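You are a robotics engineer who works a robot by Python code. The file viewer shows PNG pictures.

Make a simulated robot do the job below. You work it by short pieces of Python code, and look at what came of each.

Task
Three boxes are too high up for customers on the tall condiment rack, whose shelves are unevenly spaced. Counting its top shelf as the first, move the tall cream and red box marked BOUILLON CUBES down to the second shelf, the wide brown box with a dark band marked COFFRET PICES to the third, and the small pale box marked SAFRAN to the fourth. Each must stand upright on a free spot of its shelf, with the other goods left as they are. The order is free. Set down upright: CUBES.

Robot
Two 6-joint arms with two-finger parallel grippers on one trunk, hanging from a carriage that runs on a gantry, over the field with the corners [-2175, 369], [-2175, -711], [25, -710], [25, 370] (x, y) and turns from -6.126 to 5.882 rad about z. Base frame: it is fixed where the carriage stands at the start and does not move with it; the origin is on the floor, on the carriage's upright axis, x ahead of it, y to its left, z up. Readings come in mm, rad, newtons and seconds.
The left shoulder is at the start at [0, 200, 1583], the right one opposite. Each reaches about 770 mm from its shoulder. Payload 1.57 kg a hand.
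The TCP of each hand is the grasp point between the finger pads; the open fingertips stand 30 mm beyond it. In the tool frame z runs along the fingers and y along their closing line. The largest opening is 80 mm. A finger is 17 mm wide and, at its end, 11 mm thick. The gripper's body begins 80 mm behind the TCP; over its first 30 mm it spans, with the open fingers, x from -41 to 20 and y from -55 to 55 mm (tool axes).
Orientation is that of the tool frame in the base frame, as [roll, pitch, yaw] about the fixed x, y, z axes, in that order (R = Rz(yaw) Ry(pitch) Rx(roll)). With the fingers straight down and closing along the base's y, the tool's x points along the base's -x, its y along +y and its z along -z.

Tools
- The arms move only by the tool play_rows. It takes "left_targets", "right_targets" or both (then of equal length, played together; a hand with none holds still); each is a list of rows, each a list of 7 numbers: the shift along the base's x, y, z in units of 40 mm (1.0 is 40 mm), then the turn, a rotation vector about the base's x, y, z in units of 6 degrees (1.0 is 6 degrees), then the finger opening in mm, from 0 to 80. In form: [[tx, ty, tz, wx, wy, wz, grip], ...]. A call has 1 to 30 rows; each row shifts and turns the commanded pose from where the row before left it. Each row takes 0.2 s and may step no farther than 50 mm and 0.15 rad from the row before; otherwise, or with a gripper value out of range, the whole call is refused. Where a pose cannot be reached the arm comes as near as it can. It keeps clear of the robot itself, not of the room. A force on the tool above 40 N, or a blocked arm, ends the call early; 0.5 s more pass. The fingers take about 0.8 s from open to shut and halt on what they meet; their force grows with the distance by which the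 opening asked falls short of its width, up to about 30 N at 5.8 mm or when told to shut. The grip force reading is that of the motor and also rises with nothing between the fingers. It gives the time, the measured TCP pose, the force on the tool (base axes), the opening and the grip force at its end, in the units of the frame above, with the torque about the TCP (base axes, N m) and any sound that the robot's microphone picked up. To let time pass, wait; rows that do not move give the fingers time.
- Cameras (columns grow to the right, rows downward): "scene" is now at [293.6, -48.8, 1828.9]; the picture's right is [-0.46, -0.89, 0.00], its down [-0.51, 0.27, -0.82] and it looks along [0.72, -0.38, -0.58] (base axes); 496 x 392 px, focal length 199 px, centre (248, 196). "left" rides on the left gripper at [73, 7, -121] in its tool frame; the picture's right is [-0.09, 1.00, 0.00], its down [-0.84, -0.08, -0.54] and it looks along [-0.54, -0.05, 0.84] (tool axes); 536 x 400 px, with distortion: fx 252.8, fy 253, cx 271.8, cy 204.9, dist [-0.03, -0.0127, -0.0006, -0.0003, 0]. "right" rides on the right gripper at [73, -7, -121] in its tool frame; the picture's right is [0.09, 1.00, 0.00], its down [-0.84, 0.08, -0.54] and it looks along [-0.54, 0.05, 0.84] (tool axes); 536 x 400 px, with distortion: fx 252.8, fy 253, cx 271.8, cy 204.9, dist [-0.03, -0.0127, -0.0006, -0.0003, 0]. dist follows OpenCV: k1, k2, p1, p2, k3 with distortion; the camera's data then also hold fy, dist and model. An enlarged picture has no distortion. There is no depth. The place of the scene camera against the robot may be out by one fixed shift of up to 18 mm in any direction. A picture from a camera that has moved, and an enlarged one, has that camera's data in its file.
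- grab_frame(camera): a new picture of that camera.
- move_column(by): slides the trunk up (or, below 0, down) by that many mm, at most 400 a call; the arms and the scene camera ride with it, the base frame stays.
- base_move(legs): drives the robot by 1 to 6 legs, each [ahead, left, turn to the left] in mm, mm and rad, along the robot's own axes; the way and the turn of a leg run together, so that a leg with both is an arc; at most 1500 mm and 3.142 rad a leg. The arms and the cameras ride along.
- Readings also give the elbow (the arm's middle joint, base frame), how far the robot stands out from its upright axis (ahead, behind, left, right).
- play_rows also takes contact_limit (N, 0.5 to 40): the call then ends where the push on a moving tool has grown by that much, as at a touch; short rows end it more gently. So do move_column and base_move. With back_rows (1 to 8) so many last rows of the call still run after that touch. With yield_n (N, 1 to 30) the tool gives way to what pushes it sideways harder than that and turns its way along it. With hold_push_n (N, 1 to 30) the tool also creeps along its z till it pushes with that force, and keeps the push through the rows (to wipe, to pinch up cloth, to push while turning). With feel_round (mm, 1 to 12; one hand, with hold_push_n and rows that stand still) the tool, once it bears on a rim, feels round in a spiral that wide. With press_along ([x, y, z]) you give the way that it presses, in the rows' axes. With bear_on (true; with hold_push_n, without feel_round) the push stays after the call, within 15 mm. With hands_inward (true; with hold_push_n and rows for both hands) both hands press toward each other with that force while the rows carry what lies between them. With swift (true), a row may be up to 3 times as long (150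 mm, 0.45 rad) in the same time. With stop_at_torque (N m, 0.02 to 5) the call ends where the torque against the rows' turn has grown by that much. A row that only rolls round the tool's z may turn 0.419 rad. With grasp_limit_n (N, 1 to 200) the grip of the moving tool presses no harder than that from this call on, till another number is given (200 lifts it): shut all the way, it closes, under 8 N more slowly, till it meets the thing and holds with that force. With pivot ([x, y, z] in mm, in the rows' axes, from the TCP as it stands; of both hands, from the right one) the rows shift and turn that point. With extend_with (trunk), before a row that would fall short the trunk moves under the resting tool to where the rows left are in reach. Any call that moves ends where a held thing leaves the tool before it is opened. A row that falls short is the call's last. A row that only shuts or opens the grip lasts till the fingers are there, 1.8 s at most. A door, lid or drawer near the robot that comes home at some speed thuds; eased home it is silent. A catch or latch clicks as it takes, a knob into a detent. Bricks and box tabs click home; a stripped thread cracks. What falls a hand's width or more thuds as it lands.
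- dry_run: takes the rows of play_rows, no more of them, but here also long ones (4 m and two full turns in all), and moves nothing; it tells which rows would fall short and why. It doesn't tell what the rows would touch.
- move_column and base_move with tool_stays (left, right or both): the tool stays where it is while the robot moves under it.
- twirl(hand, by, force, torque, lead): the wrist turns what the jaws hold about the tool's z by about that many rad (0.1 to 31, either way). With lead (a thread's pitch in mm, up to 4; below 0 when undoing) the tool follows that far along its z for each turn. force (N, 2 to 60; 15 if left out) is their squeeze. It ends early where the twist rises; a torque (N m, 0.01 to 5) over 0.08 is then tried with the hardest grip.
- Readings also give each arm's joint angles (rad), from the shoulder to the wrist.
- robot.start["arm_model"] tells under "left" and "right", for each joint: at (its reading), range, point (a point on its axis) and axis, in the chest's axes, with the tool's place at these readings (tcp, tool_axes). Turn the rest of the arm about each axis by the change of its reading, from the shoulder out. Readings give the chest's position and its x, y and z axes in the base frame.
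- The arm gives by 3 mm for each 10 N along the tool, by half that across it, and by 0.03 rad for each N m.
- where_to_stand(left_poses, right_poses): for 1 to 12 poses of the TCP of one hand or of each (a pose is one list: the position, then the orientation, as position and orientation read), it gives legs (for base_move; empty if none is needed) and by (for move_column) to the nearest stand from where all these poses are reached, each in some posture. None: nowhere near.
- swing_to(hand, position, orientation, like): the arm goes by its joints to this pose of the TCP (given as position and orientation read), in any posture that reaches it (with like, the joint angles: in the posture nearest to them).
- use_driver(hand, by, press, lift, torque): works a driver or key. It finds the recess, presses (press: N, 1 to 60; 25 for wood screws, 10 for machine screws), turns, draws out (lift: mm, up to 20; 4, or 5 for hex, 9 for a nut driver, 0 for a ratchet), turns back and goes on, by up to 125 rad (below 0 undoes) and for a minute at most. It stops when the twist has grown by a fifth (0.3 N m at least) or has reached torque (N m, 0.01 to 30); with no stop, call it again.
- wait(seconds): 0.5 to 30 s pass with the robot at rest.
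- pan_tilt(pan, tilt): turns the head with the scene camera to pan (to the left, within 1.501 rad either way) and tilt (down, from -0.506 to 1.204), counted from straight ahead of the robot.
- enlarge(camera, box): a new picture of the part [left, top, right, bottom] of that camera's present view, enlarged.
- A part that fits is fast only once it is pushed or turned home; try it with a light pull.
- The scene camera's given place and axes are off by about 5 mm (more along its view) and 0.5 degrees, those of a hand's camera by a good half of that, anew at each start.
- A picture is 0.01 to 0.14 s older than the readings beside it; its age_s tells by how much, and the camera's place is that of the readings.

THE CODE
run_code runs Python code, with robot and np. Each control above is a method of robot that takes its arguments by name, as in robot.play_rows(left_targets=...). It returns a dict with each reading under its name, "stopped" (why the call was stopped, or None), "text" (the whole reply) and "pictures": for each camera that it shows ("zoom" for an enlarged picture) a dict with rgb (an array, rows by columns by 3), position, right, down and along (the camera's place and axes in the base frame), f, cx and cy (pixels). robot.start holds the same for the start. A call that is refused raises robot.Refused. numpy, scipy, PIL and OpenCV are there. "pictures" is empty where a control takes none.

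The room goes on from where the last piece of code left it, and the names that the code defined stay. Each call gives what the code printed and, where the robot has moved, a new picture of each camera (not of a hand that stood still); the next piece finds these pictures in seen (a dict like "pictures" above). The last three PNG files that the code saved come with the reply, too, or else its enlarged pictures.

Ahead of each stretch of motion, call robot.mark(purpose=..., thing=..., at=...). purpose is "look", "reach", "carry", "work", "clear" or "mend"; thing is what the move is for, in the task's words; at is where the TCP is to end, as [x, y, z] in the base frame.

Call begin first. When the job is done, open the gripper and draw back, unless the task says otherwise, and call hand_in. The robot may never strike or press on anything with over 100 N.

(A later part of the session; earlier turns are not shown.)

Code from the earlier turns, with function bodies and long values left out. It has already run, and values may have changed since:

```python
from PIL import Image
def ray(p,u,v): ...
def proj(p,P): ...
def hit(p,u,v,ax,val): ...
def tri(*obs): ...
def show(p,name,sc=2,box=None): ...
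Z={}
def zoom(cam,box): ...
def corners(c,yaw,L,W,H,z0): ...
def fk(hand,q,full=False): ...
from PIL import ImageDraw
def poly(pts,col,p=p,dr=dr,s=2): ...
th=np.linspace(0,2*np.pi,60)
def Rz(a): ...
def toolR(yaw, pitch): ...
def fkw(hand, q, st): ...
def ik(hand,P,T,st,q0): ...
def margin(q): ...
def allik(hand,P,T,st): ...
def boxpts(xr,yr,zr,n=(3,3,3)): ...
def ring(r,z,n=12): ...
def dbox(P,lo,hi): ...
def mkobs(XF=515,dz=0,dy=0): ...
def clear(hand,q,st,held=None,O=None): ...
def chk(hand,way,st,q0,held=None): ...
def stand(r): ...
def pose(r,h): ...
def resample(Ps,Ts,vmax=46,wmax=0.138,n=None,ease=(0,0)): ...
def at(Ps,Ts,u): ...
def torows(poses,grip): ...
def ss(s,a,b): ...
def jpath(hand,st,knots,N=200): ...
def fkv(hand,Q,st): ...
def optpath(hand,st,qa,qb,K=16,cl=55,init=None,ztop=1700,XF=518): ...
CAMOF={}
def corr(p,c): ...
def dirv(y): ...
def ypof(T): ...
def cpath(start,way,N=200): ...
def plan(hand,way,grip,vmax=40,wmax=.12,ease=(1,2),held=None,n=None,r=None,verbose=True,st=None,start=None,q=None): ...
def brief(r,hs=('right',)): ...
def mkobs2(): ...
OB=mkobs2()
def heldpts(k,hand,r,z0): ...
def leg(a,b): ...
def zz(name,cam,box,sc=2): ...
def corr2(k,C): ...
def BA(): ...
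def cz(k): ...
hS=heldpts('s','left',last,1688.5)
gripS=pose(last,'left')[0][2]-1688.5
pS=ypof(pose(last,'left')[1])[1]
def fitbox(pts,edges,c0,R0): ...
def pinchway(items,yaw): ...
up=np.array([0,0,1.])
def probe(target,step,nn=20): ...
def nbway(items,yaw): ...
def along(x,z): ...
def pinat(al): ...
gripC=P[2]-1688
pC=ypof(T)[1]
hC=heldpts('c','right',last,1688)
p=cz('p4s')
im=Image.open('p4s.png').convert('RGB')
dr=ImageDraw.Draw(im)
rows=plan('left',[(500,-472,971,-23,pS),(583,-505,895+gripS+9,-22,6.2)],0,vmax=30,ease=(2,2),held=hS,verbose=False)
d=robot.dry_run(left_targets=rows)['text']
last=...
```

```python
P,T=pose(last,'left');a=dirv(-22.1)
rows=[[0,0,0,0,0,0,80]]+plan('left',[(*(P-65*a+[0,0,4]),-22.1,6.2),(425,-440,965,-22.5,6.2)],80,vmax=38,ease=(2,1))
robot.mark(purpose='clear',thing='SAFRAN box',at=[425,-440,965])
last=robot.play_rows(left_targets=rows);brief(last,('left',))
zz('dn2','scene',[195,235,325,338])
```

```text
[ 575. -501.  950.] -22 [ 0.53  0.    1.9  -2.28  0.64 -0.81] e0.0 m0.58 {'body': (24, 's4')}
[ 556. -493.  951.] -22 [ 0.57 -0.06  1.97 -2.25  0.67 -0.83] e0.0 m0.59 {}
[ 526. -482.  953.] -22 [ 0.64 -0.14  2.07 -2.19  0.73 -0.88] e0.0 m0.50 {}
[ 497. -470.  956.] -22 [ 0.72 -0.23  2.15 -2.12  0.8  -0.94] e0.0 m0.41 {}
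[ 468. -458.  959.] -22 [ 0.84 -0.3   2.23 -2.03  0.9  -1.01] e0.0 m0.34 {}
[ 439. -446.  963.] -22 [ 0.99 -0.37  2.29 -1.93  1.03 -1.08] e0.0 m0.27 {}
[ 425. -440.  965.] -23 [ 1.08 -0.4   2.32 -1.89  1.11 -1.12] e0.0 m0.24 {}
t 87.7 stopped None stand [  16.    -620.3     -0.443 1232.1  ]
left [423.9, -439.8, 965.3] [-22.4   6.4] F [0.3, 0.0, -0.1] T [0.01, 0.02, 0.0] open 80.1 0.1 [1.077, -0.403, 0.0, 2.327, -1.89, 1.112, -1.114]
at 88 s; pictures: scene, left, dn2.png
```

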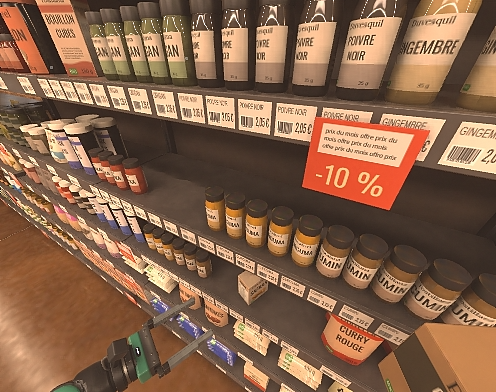

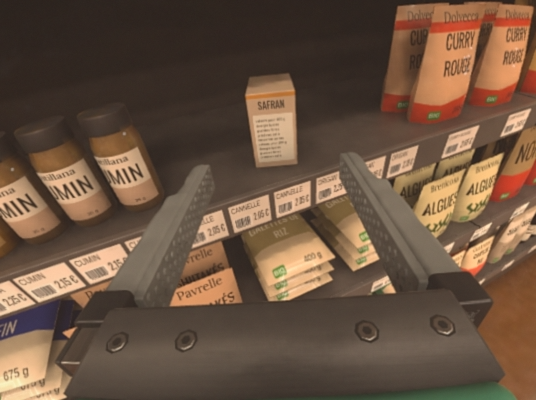

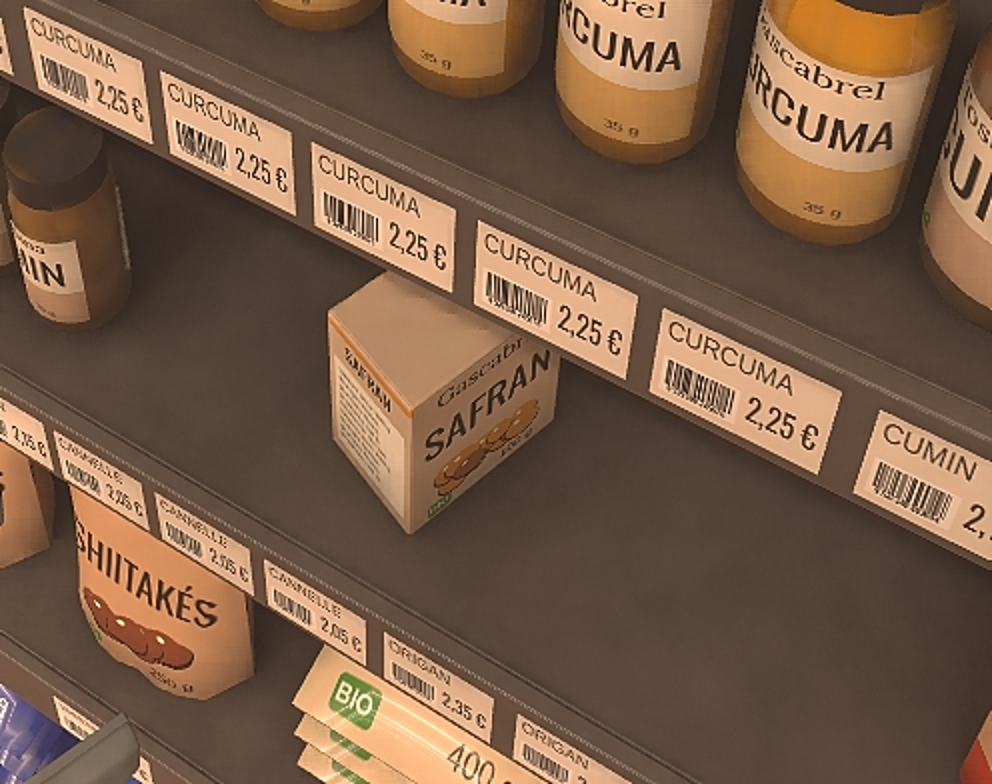

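```python
s0=stand(last)
robot.mark(purpose='carry',thing='COFFRET EPICES box',at=[602,-277,1217])
last=robot.base_move(legs=[leg(s0,(14,-160,s0[2]))]);brief(last,('left','right'))
OB['s3']=([523,-3000,1103],[830,3000,1151]);OB['s3R']=([548,-3000,1147],[830,-400,1260]);OB['s3L']=([550,-160,1147],[830,3000,1340])
rows=plan('right',[(490,-318,1237,23,5.7),(602,-275,1151+gripC+10,21,5.7)],0,vmax=28,ease=(2,2),held=hC)
```

```text
t 90.8 stopped None stand [  11.6   -154.7     -0.437 1232.6  ]
left [417.9, 28.5, 966.1] [-22.3   6.4] F [-0.4, -0.1, 1.0] T [-0.03, -0.01, -0.02] open 80.1 0.0 [1.08, -0.403, 0.0, 2.325, -1.888, 1.114, -1.115]
right [381.8, -356.5, 1240.9] [26.5  5.6] F [-0.6, 0.5, -3.0] T [-0.05, 0.08, -0.03] open 68.5 30.2 [0.009, 0.737, 0.0, 2.32, -2.238, 1.616, -0.066]
[ 390. -354. 1241.] 26 [-0.02  0.74  2.3  -2.27  1.6  -0.08] e0.0 m0.27 {}
[ 407. -348. 1240.] 26 [-0.06  0.75  2.25 -2.33  1.57 -0.1 ] e0.0 m0.32 {'held': (31, 's3')}
[ 431. -339. 1240.] 25 [-0.12  0.77  2.17 -2.4   1.52 -0.14] e0.0 m0.40 {'held': (23, 's3')}
[ 456. -330. 1239.] 24 [-0.18  0.79  2.08 -2.46  1.46 -0.17] e0.0 m0.40 {'held': (22, 's3')}
[ 480. -322. 1237.] 23 [-0.23  0.82  1.98 -2.52  1.39 -0.2 ] e0.0 m0.35 {'held': (21, 's3')}
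[ 505. -313. 1236.] 23 [-0.27  0.85  1.87 -2.56  1.31 -0.23] e0.0 m0.30 {'held': (19, 's3')}
[ 529. -303. 1234.] 22 [-0.31  0.89  1.75 -2.59  1.24 -0.25] e0.0 m0.27 {'held': (17, 's3')}
[ 554. -294. 1232.] 22 [-0.34  0.93  1.63 -2.62  1.15 -0.28] e0.0 m0.24 {'held': (15, 's3')}
[ 578. -285. 1230.] 21 [-0.37  0.97  1.49 -2.63  1.06 -0.31] e0.0 m0.23 {'held': (13, 's3')}
[ 594. -278. 1228.] 21 [-0.39  1.01  1.39 -2.64  1.   -0.33] e0.0 m0.22 {'held': (11, 's3')}
[ 602. -275. 1227.] 21 [-0.39  1.03  1.33 -2.64  0.96 -0.35] e0.0 m0.22 {'held': (10, 's3')}
at 91 s; pictures: scene, right, left
```

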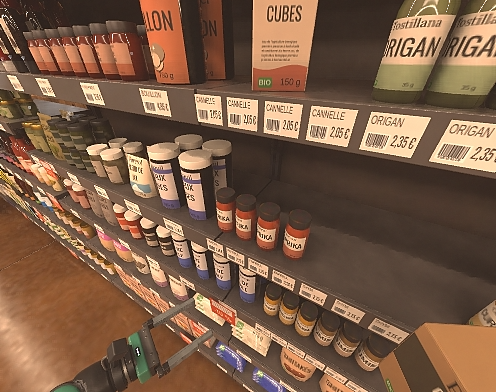

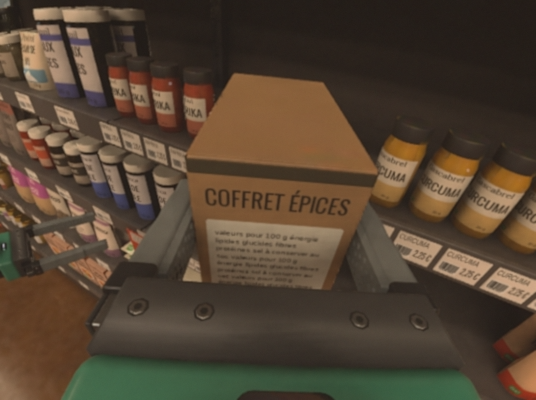

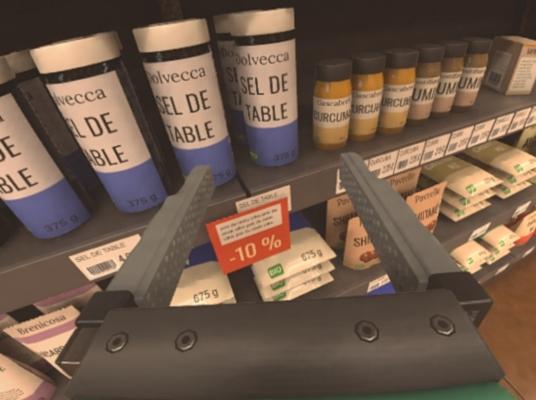

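```python
Z['p3']=seen['right'];CAMOF['p3']='right'
print('curcuma foot',hit(cz('p3'),384,206,2,1151),'paprika foot',hit(cz('p3'),166,131,2,1151))
d=robot.dry_run(right_targets=rows)['text'];print(d)
if d.startswith('every'):
    last=robot.play_rows(right_targets=rows);brief(last)
    if last['stopped'] is None:
        last=robot.play_rows(right_targets=[[0,0,-3/40,0,0,0,0]]*2+[[0,0,-1.5/40,0,0,0,0]]*9,contact_limit=4.5);brief(last)
```

```text
curcuma foot [ 550.883 -430.869 1151.   ] paprika foot [ 550.502  -87.966 1151.   ]
every row is in reach
t 93.7 stopped None stand [  11.4   -154.6     -0.437 1232.6  ]
right [603.4, -274.7, 1227.7] [20.9  5.8] F [-0.3, -0.4, -3.9] T [-0.05, 0.1, -0.02] open 68.5 29.6 [-0.394, 1.035, 0.0, 1.323, -2.639, 0.962, -0.349]
t 96.0 stopped stopped in row 9 (right hand): the force on the tool changed by as much as was asked; the commanded pose now lies on the row's line, as far along as the tool got stand [  11.6   -154.6     -0.437 1232.6  ]
right [603.1, -275.0, 1215.0] [20.9  5.6] F [0.2, -0.6, -3.8] T [0.04, 0.01, -0.01] open 68.5 30.2 [-0.394, 1.005, 0.0, 1.33, -2.632, 0.939, -0.361]
  | stopped in row 9 (right hand): the force on the tool changed by as much as was asked; the commanded pose now lies on the row's line, as far along as the tool got
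at 96 s; pictures: scene, right
```

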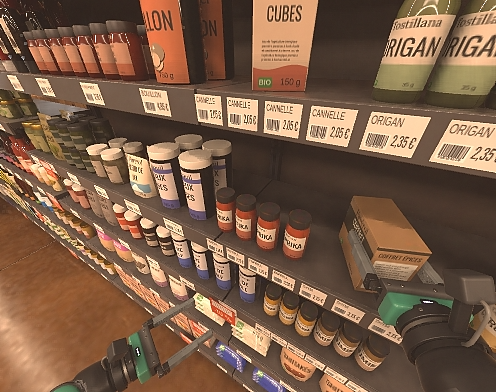

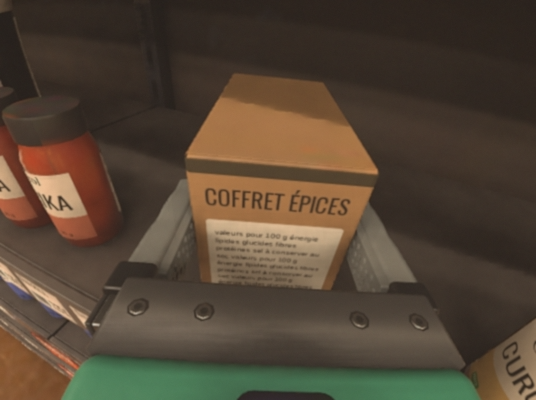

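```python
P,T=pose(last,'right');a=dirv(20.9)
robot.mark(purpose='clear',thing='COFFRET EPICES box',at=[420,-345,1232])
rows=[[0,0,-0.8/40,0,0,0,0],[0,0,0,0,0,0,80]]+plan('right',[(*(P-85*a+[0,0,3]),20.9,5.6),(420,-345,1232,21,5.6)],80,vmax=34,ease=(2,1),start=(P-0.8*up,T))
last=robot.play_rows(right_targets=rows);brief(last,('left','right'))
zz('dn3','scene',[280,170,470,320]);zz('dn4','scene',[120,0,400,160])
```

```text
[ 594. -279. 1214.] 21 [-0.39  0.98  1.39 -2.63  0.97 -0.35] e0.0 m0.23 {'body': (30, 's3')}
[ 575. -286. 1215.] 21 [-0.37  0.93  1.51 -2.64  1.04 -0.32] e0.0 m0.23 {'body': (32, 's3')}
[ 547. -297. 1216.] 21 [-0.34  0.87  1.68 -2.63  1.14 -0.28] e0.0 m0.23 {}
[ 518. -307. 1218.] 21 [-0.3   0.82  1.83 -2.61  1.23 -0.24] e0.0 m0.25 {}
[ 490. -318. 1221.] 21 [-0.26  0.78  1.96 -2.59  1.32 -0.21] e0.0 m0.28 {}
[ 462. -329. 1225.] 21 [-0.22  0.75  2.09 -2.55  1.41 -0.17] e0.0 m0.31 {}
[ 434. -340. 1229.] 21 [-0.16  0.73  2.2  -2.5   1.5  -0.13] e0.0 m0.36 {}
[ 420. -345. 1232.] 21 [-0.13  0.72  2.25 -2.47  1.54 -0.1 ] e0.0 m0.31 {}
t 98.9 stopped None stand [  11.7   -154.6     -0.437 1232.6  ]
left [418.1, 28.5, 966.1] [-22.1   6.4] F [-0.3, -0.4, -0.5] T [-0.01, 0.0, 0.01] open 80.1 0.0 [1.08, -0.403, 0.0, 2.325, -1.888, 1.114, -1.115]
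right [418.8, -343.5, 1233.5] [21.1  5.5] F [-0.6, 0.4, -0.1] T [-0.02, -0.01, 0.0] open 80.1 0.0 [-0.126, 0.728, 0.0, 2.258, -2.466, 1.548, -0.098]
at 99 s; pictures: scene, right, dn3.png, dn4.png
```

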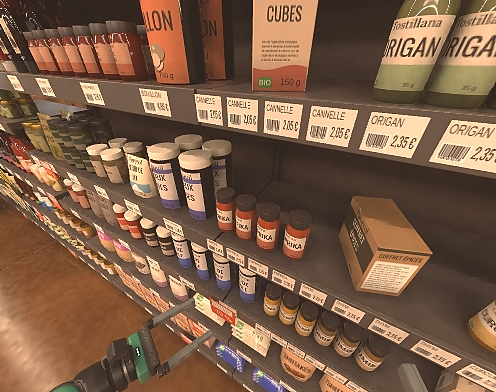

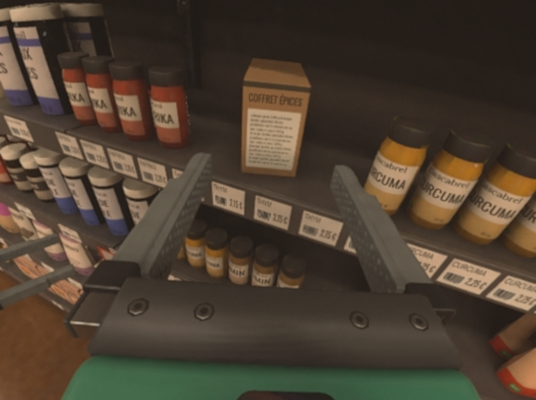

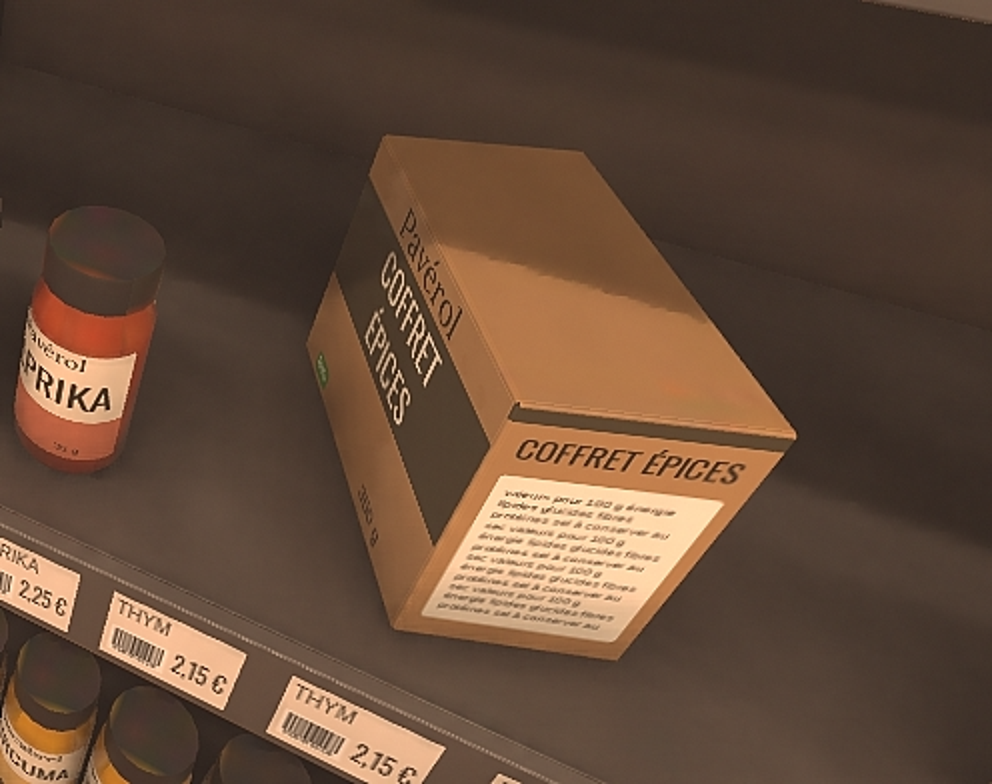

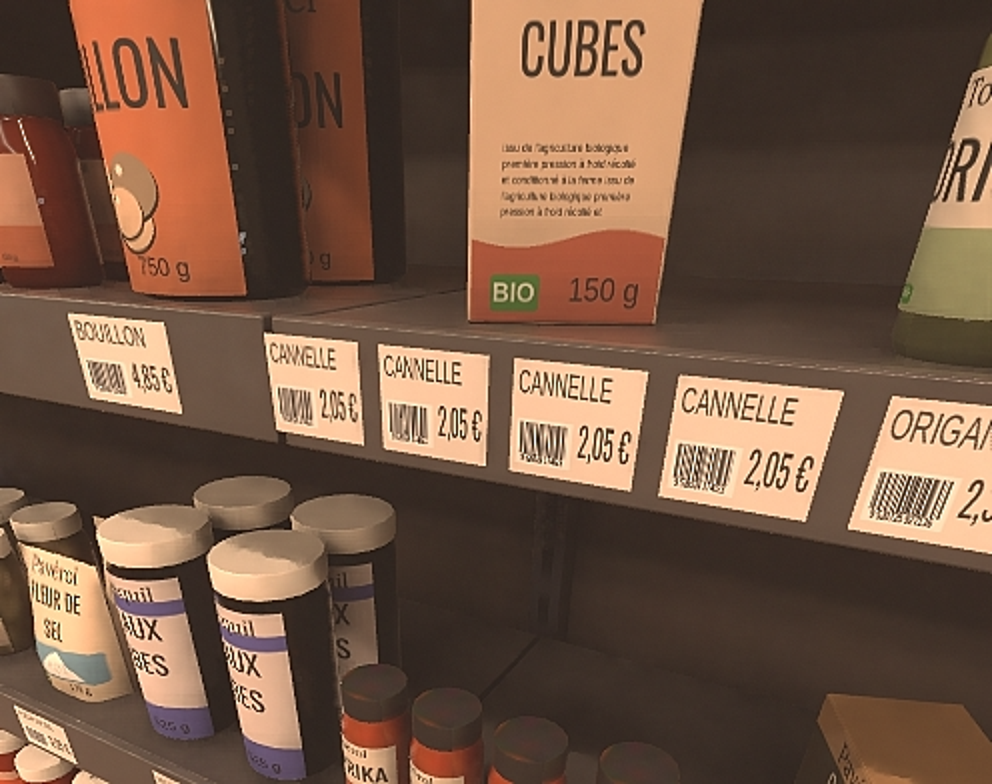

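Request:
hand_in()

```text
Handed in.
```

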